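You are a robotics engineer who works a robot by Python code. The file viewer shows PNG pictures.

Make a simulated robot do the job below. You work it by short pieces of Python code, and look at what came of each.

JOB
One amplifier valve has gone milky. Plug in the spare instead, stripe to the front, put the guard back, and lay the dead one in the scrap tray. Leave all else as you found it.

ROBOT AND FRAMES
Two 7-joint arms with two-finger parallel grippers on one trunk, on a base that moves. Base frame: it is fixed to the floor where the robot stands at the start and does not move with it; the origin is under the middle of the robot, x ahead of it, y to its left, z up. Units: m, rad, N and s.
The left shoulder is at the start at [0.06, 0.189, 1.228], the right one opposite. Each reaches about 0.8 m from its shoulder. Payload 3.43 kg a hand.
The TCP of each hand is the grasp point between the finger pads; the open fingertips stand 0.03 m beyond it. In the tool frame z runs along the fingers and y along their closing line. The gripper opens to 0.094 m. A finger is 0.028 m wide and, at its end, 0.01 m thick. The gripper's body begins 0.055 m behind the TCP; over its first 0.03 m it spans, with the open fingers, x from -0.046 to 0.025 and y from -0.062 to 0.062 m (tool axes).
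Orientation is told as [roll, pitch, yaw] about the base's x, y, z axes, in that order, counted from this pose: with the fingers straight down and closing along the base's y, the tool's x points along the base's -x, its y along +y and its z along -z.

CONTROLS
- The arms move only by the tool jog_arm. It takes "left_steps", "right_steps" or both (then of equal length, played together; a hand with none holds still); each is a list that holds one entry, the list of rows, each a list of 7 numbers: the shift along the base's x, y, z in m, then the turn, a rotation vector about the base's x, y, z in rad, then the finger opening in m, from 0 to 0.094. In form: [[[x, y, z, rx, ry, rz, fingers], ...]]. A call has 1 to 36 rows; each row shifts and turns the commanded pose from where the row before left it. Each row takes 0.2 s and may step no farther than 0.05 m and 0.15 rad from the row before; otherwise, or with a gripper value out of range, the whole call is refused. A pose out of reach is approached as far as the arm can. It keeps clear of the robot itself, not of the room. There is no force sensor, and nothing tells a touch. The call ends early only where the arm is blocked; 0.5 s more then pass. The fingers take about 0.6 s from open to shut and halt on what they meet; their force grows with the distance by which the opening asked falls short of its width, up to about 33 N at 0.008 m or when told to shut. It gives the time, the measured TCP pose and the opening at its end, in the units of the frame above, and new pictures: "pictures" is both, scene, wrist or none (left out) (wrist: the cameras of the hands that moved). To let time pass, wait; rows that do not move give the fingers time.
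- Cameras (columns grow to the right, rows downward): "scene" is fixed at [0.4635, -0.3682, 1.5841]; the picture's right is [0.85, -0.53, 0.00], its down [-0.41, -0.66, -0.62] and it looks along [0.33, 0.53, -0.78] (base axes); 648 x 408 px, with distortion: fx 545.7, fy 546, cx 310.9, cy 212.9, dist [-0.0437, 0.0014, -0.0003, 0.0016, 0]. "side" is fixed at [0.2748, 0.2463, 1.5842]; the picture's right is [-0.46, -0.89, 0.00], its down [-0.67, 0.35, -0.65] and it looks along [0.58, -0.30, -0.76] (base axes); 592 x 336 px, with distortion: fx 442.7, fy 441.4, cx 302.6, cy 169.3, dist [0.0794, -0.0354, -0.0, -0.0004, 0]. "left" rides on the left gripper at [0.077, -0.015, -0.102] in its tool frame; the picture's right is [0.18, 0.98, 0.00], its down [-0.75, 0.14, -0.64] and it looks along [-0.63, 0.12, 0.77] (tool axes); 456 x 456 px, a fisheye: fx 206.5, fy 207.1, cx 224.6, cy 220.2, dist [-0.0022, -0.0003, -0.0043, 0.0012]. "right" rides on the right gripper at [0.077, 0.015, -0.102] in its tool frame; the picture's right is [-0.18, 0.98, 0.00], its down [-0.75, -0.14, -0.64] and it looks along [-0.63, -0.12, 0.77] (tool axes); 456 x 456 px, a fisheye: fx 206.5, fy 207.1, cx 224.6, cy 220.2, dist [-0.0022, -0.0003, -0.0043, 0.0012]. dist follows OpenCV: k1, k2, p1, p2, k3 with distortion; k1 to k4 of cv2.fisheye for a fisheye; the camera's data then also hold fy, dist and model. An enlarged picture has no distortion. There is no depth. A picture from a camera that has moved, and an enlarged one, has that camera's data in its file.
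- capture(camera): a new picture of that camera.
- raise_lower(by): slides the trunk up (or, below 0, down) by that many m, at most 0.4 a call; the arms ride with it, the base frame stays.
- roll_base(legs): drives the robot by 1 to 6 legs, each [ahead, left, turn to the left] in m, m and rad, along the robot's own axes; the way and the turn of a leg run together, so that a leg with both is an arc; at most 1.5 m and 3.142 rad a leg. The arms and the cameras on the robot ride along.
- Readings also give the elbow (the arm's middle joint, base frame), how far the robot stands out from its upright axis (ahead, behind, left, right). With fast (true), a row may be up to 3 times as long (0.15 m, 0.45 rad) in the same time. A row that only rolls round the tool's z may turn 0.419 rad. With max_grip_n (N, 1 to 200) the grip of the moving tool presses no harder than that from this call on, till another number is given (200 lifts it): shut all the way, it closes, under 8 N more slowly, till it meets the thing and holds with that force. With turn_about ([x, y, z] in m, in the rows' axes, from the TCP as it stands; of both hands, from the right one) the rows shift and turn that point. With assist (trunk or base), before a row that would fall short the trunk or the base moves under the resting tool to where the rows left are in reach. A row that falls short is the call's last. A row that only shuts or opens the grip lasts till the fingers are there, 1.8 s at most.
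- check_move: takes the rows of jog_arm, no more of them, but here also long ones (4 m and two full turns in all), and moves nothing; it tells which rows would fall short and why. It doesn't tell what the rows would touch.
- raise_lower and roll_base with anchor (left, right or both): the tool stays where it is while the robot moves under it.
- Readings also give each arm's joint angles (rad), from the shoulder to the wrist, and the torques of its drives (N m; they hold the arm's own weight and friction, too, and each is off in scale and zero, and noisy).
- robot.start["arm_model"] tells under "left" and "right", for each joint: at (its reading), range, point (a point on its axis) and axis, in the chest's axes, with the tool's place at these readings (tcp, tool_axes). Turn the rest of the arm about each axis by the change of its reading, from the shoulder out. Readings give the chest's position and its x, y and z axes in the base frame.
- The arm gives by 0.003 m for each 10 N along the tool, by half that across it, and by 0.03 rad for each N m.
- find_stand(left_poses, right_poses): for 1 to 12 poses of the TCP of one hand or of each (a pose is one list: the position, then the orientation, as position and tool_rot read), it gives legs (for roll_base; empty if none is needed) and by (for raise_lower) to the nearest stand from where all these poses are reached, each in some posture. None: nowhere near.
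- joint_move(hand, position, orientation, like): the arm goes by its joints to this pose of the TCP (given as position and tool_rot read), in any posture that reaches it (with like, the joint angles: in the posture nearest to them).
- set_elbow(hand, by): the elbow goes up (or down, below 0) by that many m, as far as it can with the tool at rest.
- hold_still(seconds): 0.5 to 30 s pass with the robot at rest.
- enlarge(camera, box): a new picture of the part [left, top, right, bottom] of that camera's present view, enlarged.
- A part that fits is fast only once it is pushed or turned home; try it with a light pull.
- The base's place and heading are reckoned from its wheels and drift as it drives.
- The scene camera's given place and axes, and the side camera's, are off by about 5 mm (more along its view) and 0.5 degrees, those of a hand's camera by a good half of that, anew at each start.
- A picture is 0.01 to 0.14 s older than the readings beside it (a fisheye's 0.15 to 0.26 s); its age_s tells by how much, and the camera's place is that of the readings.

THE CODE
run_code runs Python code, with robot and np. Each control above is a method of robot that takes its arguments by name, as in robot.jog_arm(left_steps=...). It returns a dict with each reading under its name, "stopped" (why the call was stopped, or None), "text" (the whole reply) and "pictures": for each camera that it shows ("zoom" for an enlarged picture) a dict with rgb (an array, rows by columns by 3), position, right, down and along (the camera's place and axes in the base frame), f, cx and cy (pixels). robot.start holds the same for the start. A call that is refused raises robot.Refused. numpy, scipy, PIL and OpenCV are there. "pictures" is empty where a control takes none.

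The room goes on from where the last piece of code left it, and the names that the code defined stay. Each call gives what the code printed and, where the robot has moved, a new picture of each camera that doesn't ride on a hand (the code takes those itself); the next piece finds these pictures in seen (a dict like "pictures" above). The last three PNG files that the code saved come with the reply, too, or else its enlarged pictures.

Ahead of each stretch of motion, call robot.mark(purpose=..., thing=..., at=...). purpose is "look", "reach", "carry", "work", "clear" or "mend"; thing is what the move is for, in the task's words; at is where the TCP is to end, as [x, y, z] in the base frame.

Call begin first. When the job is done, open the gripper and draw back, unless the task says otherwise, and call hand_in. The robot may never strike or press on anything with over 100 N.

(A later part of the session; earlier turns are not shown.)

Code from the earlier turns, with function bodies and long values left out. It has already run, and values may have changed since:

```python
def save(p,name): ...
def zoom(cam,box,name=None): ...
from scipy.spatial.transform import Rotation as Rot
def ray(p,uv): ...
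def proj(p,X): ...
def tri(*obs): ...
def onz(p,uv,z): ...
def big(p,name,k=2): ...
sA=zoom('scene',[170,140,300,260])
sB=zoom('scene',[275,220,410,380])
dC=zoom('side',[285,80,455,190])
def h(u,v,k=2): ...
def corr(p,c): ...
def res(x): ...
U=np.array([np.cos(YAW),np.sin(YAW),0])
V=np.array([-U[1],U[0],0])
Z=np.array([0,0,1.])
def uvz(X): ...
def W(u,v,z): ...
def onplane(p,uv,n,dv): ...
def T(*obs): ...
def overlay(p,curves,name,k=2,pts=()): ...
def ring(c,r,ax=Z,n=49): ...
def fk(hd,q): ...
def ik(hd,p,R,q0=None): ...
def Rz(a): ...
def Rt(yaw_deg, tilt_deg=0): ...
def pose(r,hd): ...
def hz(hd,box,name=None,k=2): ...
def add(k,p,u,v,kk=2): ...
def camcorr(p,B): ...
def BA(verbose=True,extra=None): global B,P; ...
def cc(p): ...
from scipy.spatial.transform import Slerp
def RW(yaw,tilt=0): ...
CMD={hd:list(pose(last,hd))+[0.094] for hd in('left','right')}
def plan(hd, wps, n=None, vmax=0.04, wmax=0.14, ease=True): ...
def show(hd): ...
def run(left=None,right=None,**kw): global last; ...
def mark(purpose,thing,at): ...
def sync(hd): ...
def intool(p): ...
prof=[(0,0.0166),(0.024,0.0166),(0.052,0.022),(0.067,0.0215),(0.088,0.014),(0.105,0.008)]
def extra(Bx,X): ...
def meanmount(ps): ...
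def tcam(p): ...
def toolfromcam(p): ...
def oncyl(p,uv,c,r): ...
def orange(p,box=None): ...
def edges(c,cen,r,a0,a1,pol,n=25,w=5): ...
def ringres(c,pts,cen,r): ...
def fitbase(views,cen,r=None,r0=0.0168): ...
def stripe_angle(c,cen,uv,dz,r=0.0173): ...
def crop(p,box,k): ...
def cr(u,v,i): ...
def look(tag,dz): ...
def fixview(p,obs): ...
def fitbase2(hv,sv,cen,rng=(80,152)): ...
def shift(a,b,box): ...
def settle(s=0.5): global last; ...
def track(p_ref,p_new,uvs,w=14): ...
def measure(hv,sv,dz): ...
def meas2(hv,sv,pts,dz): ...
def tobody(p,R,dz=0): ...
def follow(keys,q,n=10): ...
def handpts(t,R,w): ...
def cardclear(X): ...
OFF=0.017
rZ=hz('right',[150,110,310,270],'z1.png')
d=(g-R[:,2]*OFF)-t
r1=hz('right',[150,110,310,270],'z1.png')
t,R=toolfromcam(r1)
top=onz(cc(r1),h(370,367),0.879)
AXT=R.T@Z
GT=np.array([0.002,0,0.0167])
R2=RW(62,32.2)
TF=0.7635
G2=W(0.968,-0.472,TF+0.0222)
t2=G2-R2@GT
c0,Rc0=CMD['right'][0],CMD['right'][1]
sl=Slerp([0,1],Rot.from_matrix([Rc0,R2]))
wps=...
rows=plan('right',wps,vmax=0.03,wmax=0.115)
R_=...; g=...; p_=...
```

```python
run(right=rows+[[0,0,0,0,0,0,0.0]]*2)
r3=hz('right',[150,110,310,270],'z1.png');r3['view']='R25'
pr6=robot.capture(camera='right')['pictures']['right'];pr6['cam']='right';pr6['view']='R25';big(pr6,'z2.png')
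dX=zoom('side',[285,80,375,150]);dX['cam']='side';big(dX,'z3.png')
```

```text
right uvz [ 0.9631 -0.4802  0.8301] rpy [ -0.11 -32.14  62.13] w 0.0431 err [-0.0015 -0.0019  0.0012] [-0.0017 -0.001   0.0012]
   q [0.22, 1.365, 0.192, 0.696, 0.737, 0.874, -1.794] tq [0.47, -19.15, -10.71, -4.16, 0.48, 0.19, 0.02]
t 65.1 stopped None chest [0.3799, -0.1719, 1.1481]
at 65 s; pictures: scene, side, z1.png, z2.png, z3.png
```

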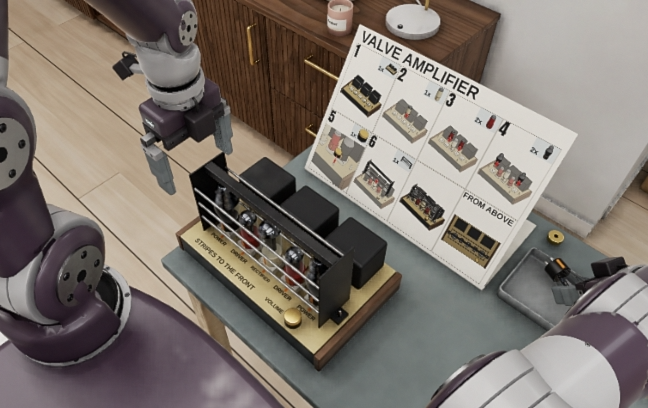

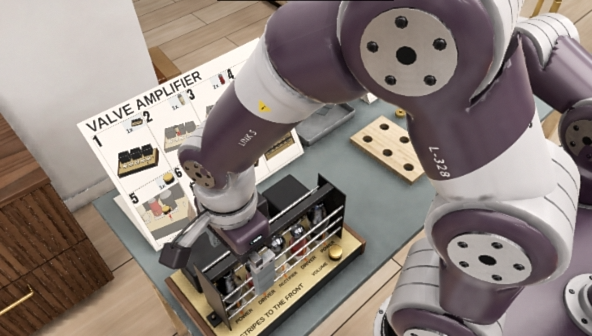

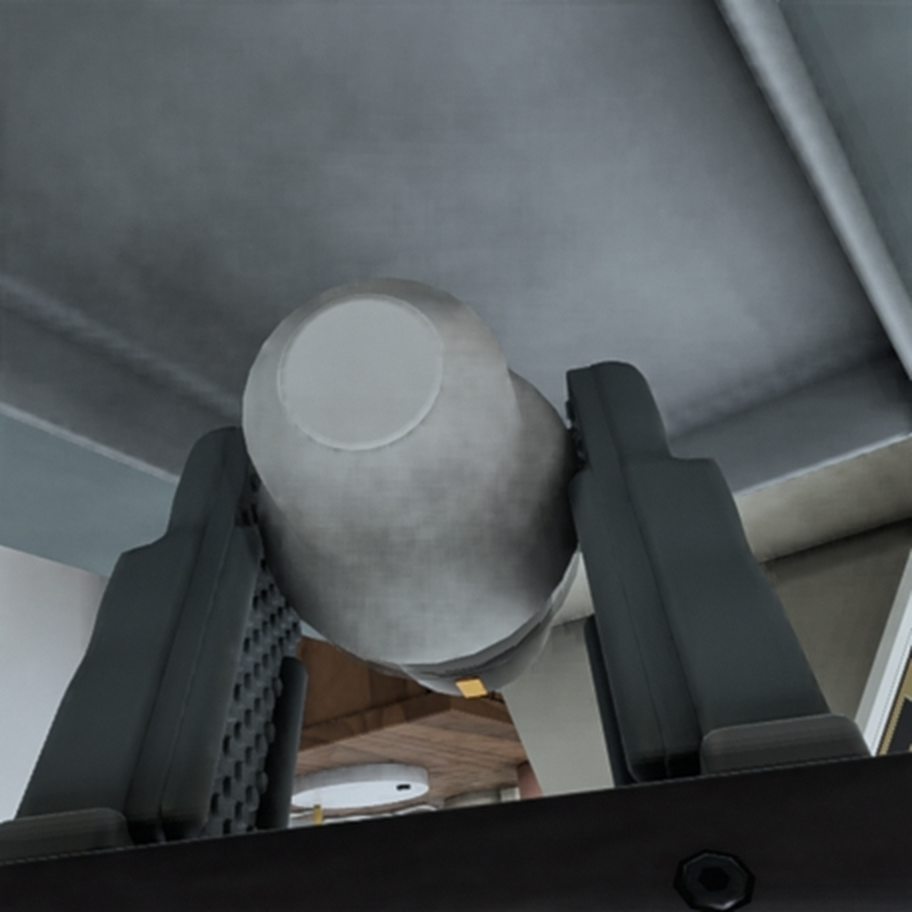

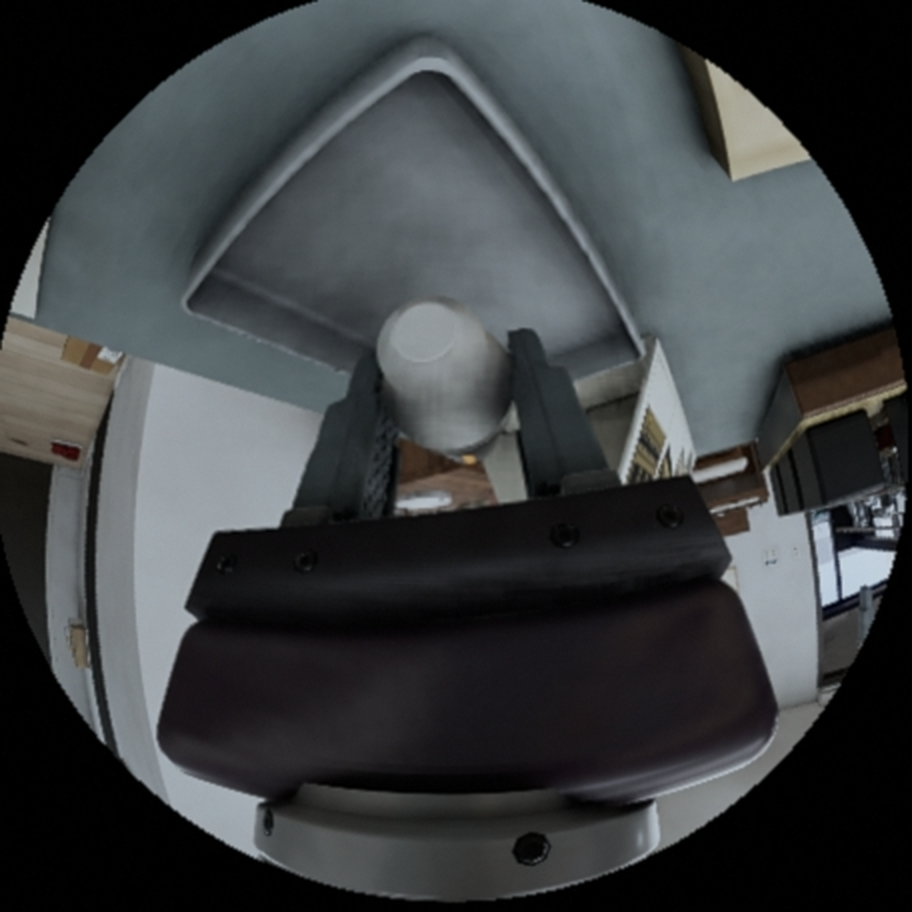

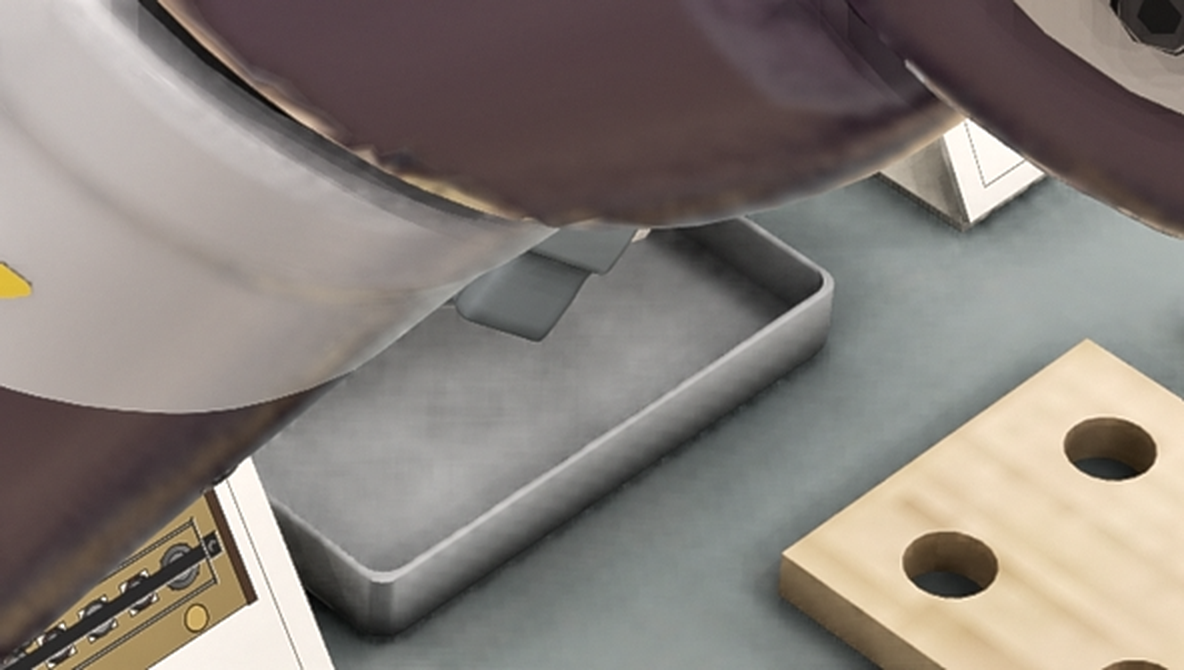

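```python
sF=zoom('scene',[510,230,620,320]);sF['cam']='scene'
fixview(pr6,[('tray_c2',(431,64)),('tray_c3',(186,304)),('rack_corner',(733,179)),('card_c',(659,336))])
t,R=toolfromcam(pr6);g=t+R@GT;a=R@AXT
print('tcp',uvz(t),'grip',uvz(g),'axis',uvz(a),'bulb low',(g-a*0.007)[2]-0.022,'base low',(g-a*0.0585)[2]-0.0168)
cur=[ring(g+a*(z-0.0595),r,a) for z,r in prof]
overlay(cc(sF),cur,'z1.png',pts=[t+R@np.array([x,s*0.0225,0.03]) for s in(-1,1) for x in(-0.014,0.014)])
c=cc(r3)
for q in((60,310),(200,395)): print('far wall foot',uvz(onplane(c,h(*q),U,1.0245)))
for q in((700,425),(860,355)): print('left wall foot',uvz(onplane(c,h(*q),V,-0.379)))
```

```text
view [ 0.0013 -0.0002  0.0005  0.0007  0.0002 -0.0049] [ 0.23 -0.43 -0.35 -0.27 -0.23  0.73 -0.85  0.34]
tcp [ 0.9626 -0.4812  0.8304] grip [ 0.966  -0.4749  0.8152] axis [-0.4804 -0.8711  0.1018] bulb low 0.7924659280699591 base low 0.7924250086386553
far wall foot [ 1.0245 -0.4944  0.7596]
far wall foot [ 1.0245 -0.4629  0.7626]
left wall foot [ 0.9546 -0.379   0.7649]
left wall foot [ 0.9197 -0.379   0.7637]
at 65 s; pictures: z1.png
```

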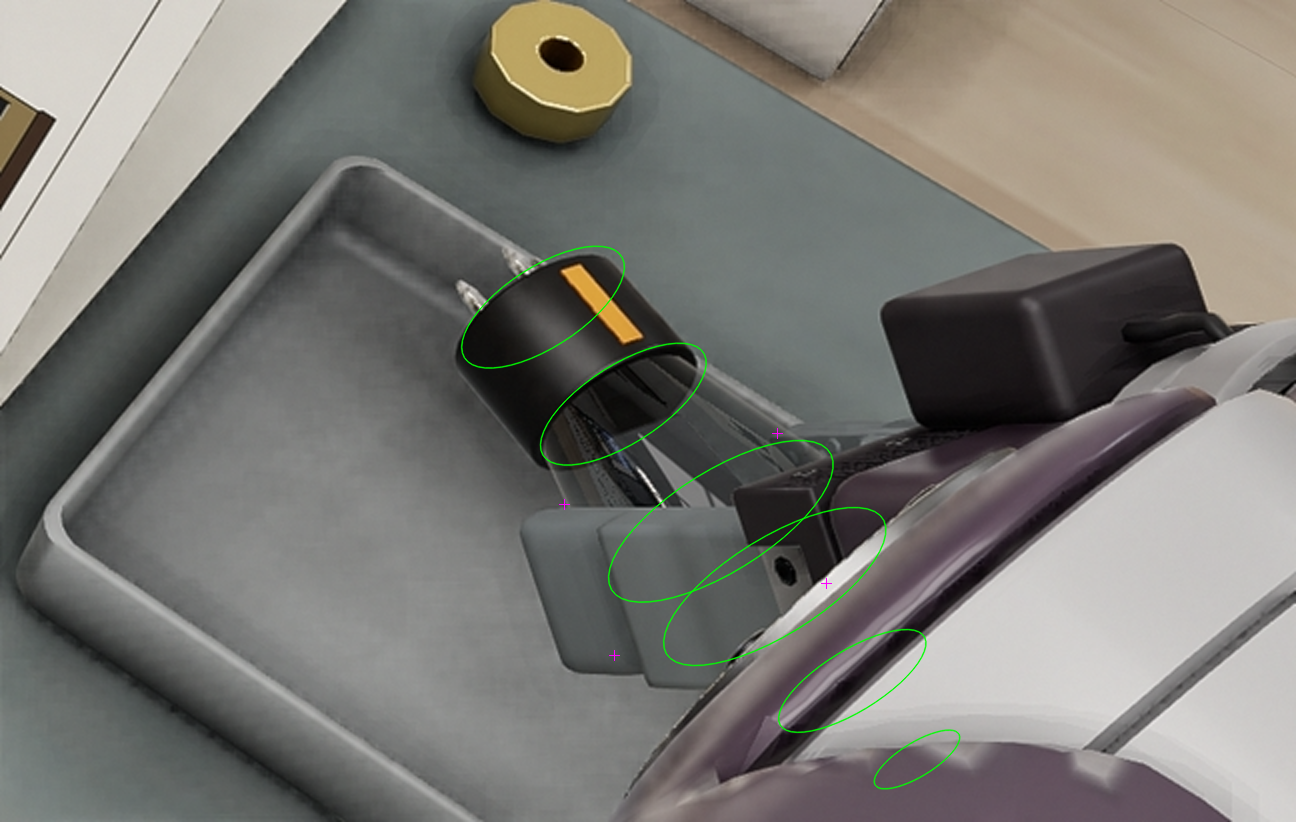

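```python
rows=[[*map(float,W(0.001,0,-0.007)),0,0,0,0.0]]+[[0,0,-d,0,0,0,0.0] for d in(0.009,0.007,0.004,0.002)]+[[0,0,0,0,0,0,0.0]]*2
run(right=rows)
r4=hz('right',[150,110,310,270],'z1.png');r4['view']='R26'
sG=zoom('scene',[510,230,620,320]);sG['cam']='scene';big(sG,'z2.png')
print(shift(r3,r4,(135,145,245,260)))
```

```text
right uvz [ 0.9643 -0.4806  0.8012] rpy [  0.   -32.43  62.19] w 0.0431 err [-0.0013 -0.0022  0.0013] [ 0.0035 -0.0019  0.0033]
   q [0.218, 1.492, 0.147, 0.6, 0.733, 0.885, -1.784] tq [0.75, -18.28, -10.28, -3.78, 0.33, 0.03, -0.01]
t 66.6 stopped None chest [0.3797, -0.1719, 1.1481]
[-2.715   4.3593]
at 67 s; pictures: scene, side, z1.png, z2.png
```

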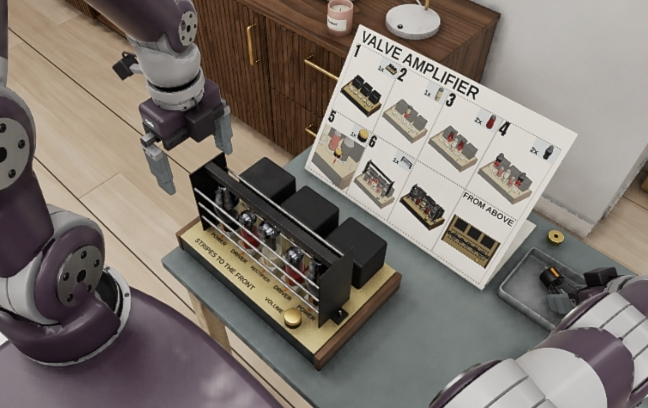

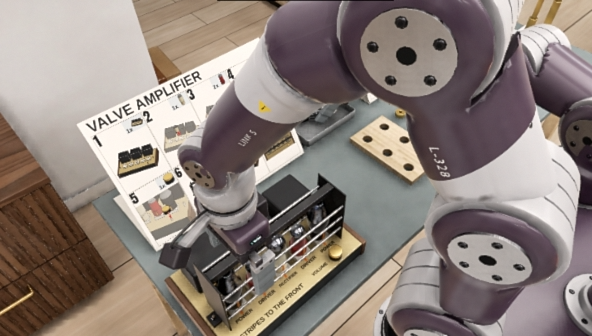

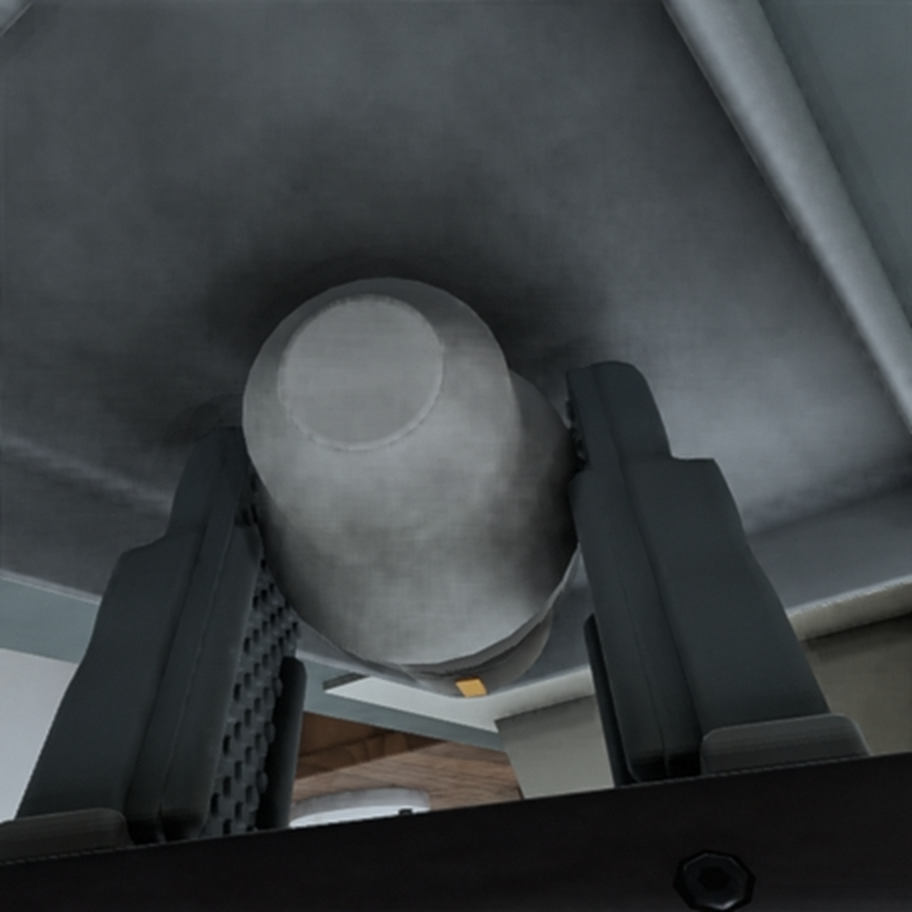

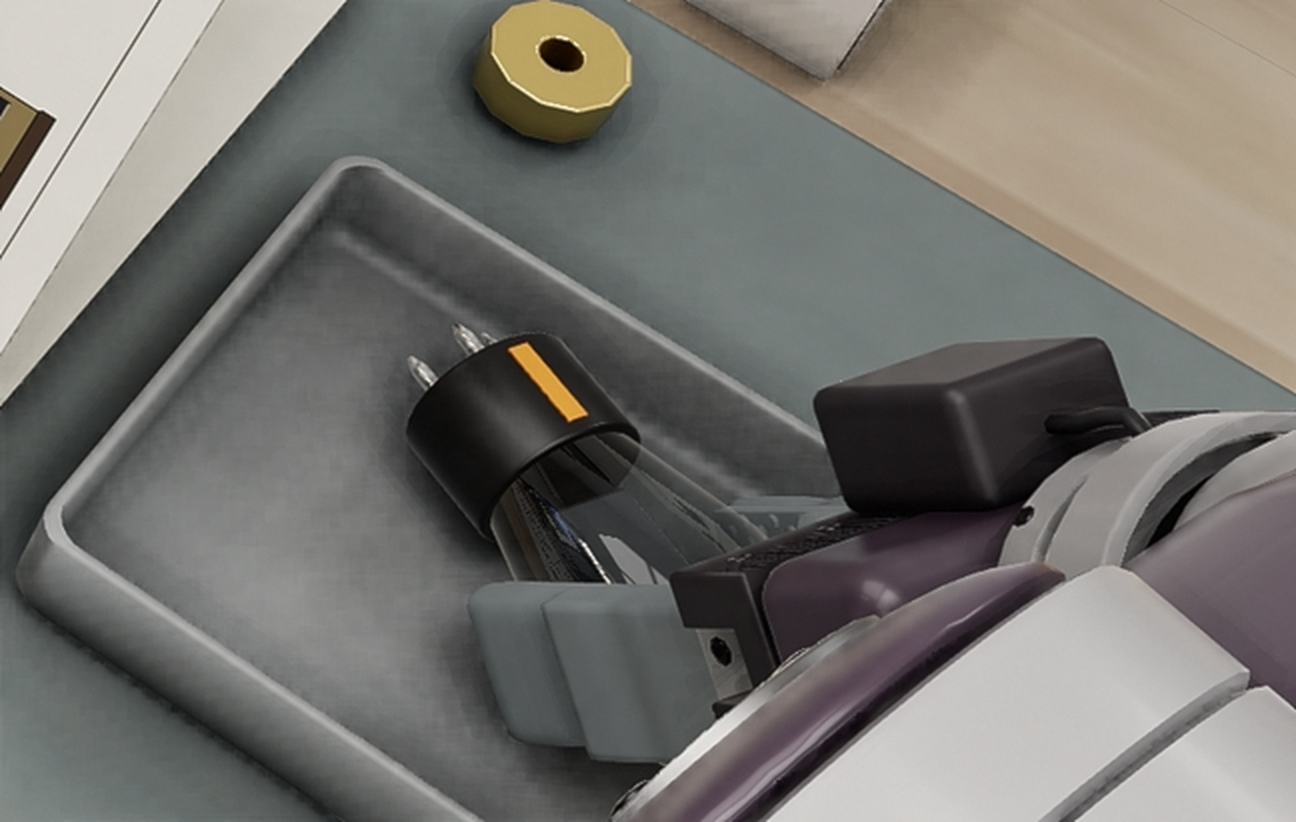

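```python
mark('clear','dead valve',W(0.80,-0.47,0.96))
run(right=[[0,0,0,0,0,0,0.048],[0,0,0,0,0,0,0.055],[0,0,0,0,0,0,0.055],[0,0,0,0,0,0,0.055]])
r5=hz('right',[150,110,310,270],'z1.png')
sH=zoom('scene',[510,230,620,320]);sH['cam']='scene';big(sH,'z2.png')
```

```text
right uvz [ 0.964  -0.479   0.8012] rpy [  0.11 -32.43  62.13] w 0.0548 err [-0.0016 -0.0007  0.0013] [ 0.0043 -0.0004  0.0034]
   q [0.218, 1.496, 0.145, 0.599, 0.733, 0.888, -1.782] tq [0.49, -18.4, -10.93, -4.25, 0.44, 0.2, 0.03]
t 68.0 stopped None chest [0.3798, -0.1719, 1.1481]
at 68 s; pictures: scene, side, z1.png, z2.png
```

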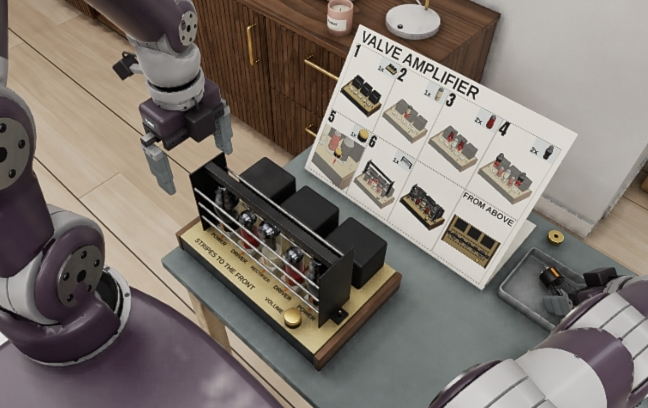

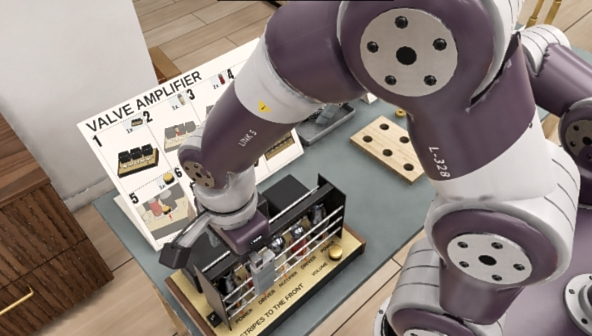

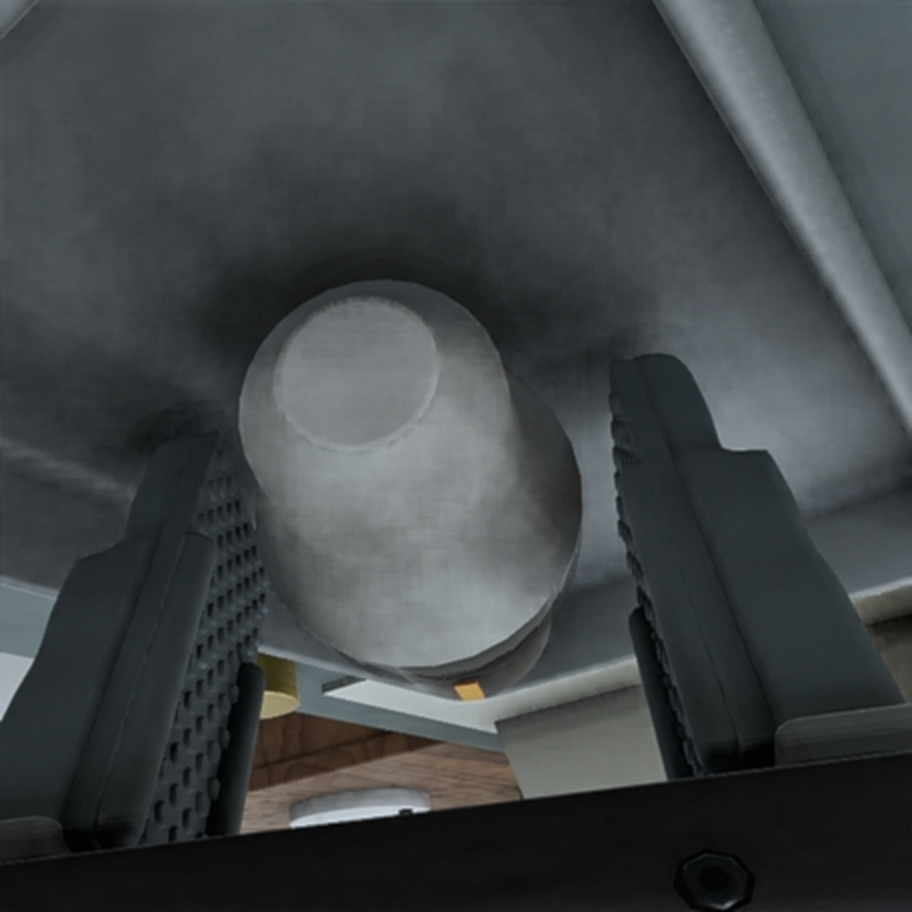

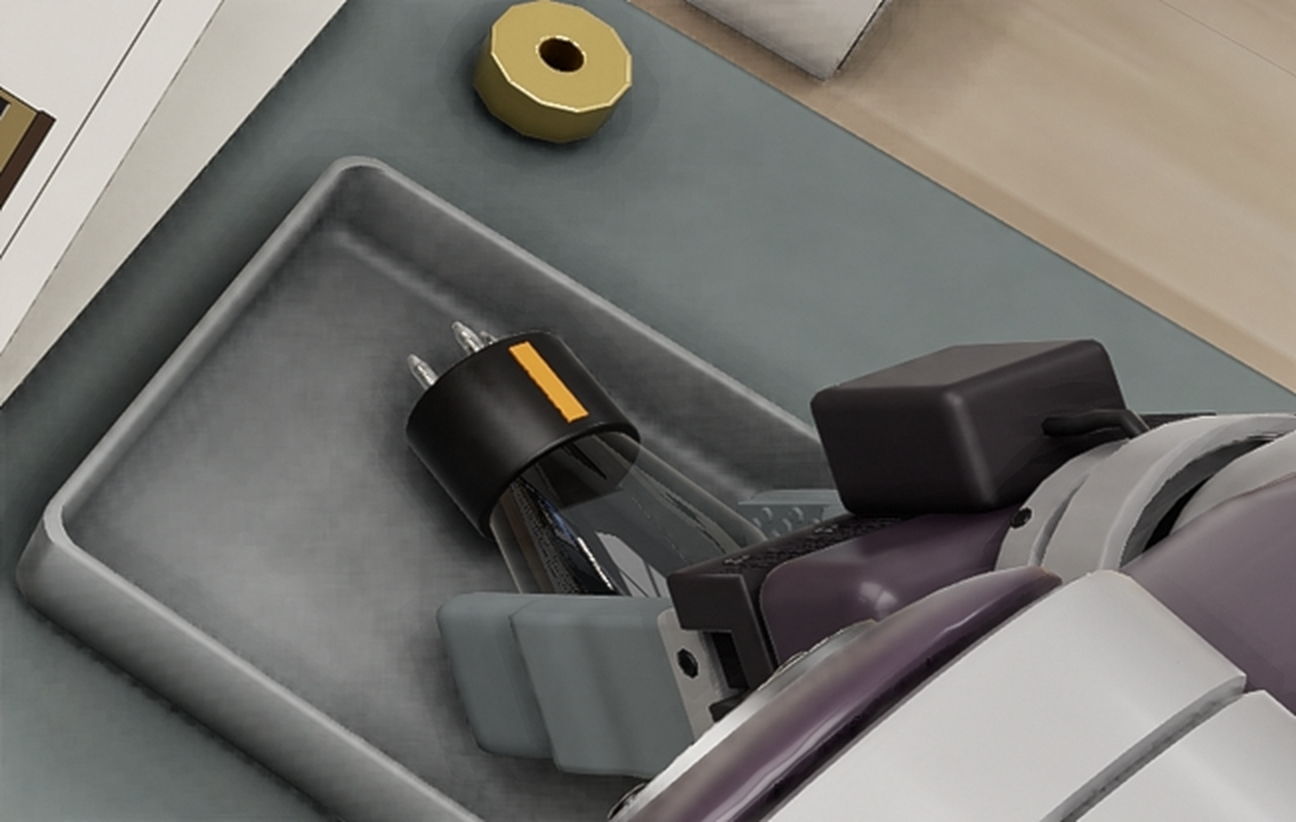

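```python
mark('clear','dead valve',W(0.72,-0.54,0.97))
c0=CMD['right'][0]
rows=plan('right',[(c0+Z*0.04,None,0.055),(c0+W(-0.04,-0.003,0.09),RW(61,28),0.07),(W(0.72,-0.54,0.97),RW(55,5),0.094)],vmax=0.04)
print(len(rows),robot.check_move(right_steps=[rows])['text'])
run(right=rows+[[0,0,0,0,0,0,0.094]]*2)
f1=zoom('scene',[170,140,410,380],'z1.png')
f2=zoom('side',[285,80,455,190],'z2.png')
f3=zoom('scene',[275,220,410,380]);big(f3,'z3.png')
f4=zoom('scene',[170,140,300,260])
print('guard R',shift(sB,f3,(250,150,350,290)),'knob',shift(sB,f3,(160,210,235,290)),'guard L',shift(sA,f4,(150,25,320,200)),'rack',shift(dC,f2,(380,200,530,330)))
```

```text
10 every row is in reach
right uvz [ 0.7179 -0.5412  0.9718] rpy [ 0.17 -5.44 54.97] w 0.0928 err [-0.0021 -0.0012  0.0018] [ 0.008  -0.002  -0.0003]
   q [0.295, 0.243, 0.543, 1.81, 0.182, 0.527, -1.419] tq [-0.03, -9.82, -8.7, -2.9, -0.07, 0.09, 0.01]
t 70.5 stopped None chest [0.3781, -0.1719, 1.1482]
guard R [-0.5931  0.7712] knob [-0.0172  0.1345] guard L [-1.0375  0.5991] rack [-1.3125  0.0686]
at 71 s; pictures: scene, side, z1.png, z2.png, z3.png
```

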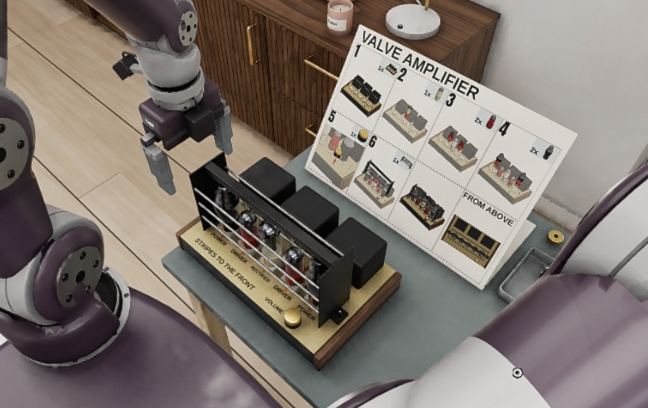

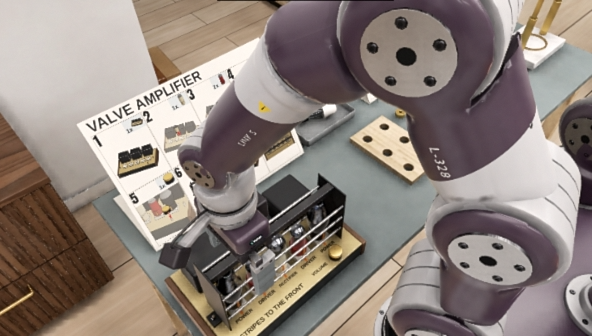

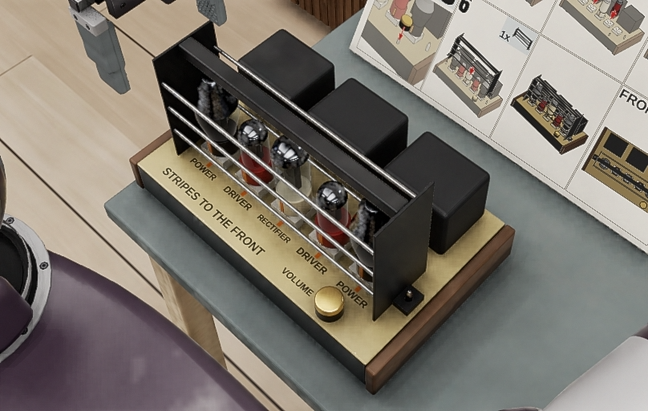

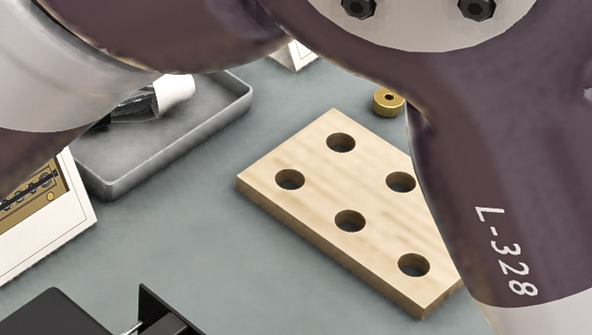

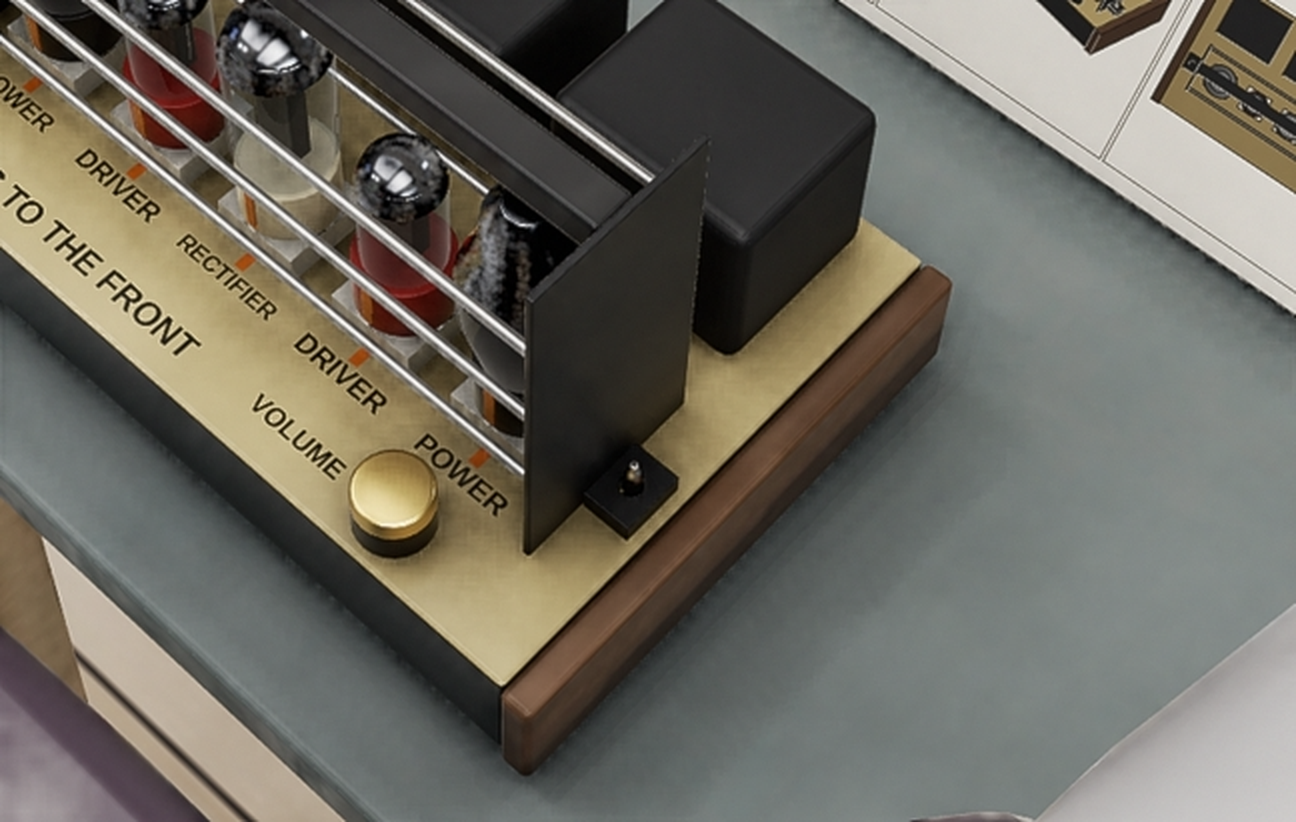

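```python
a=zoom('side',[290,90,365,150]);settle(1.0);b=zoom('side',[290,90,365,150],'z1.png')
print(shift(a,b,(150,80,380,180)))
p=robot.capture(camera='right')['pictures']['right'];big(p,'z2.png')
```

```text
[-0.0827 -0.1126]
at 72 s; pictures: scene, side, z1.png, z2.png
```

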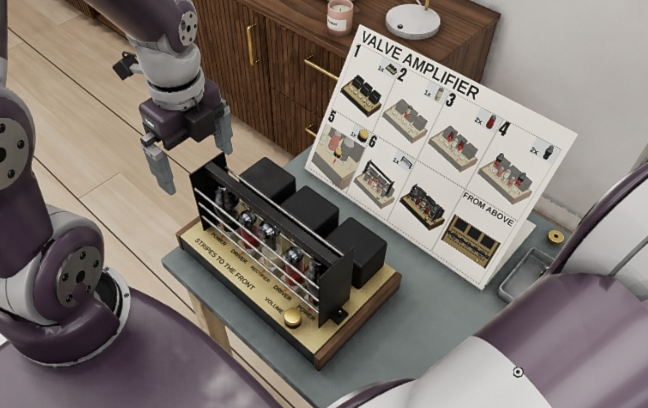

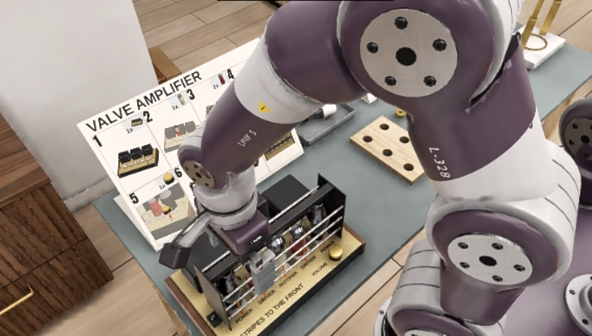

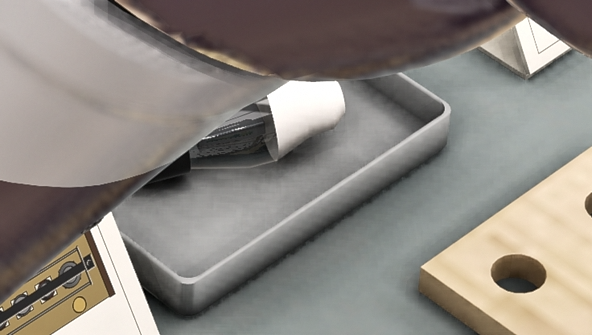

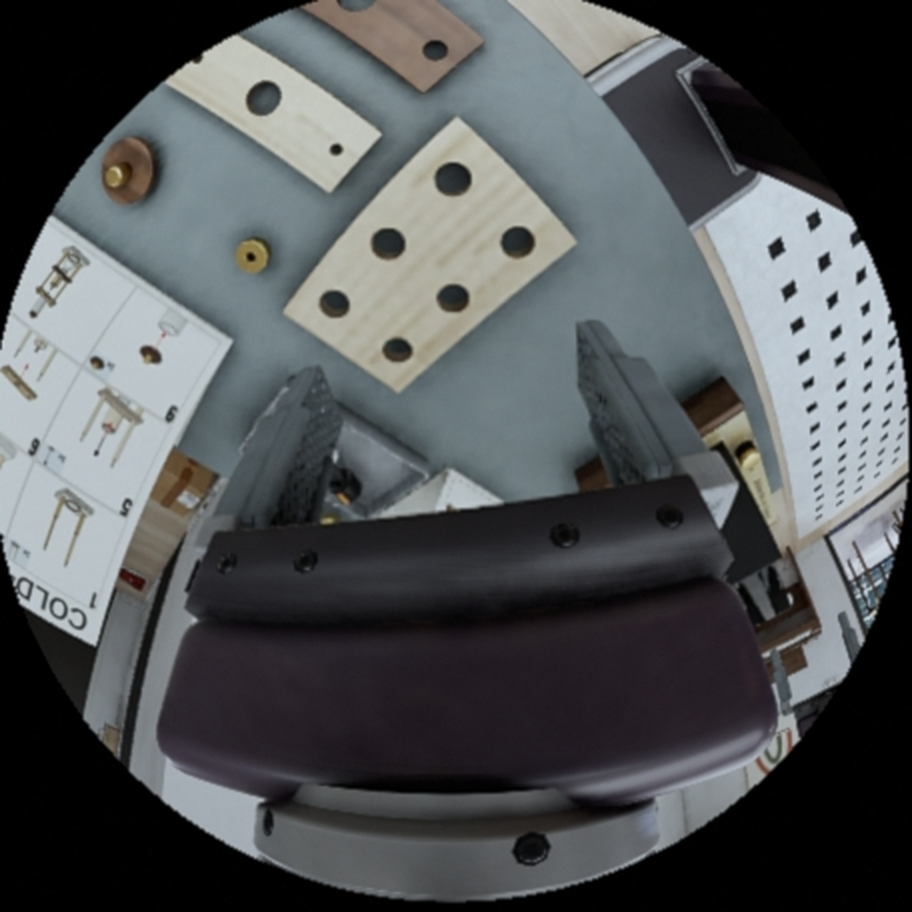

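Request:
hand_in()

```text
Handed in.
```

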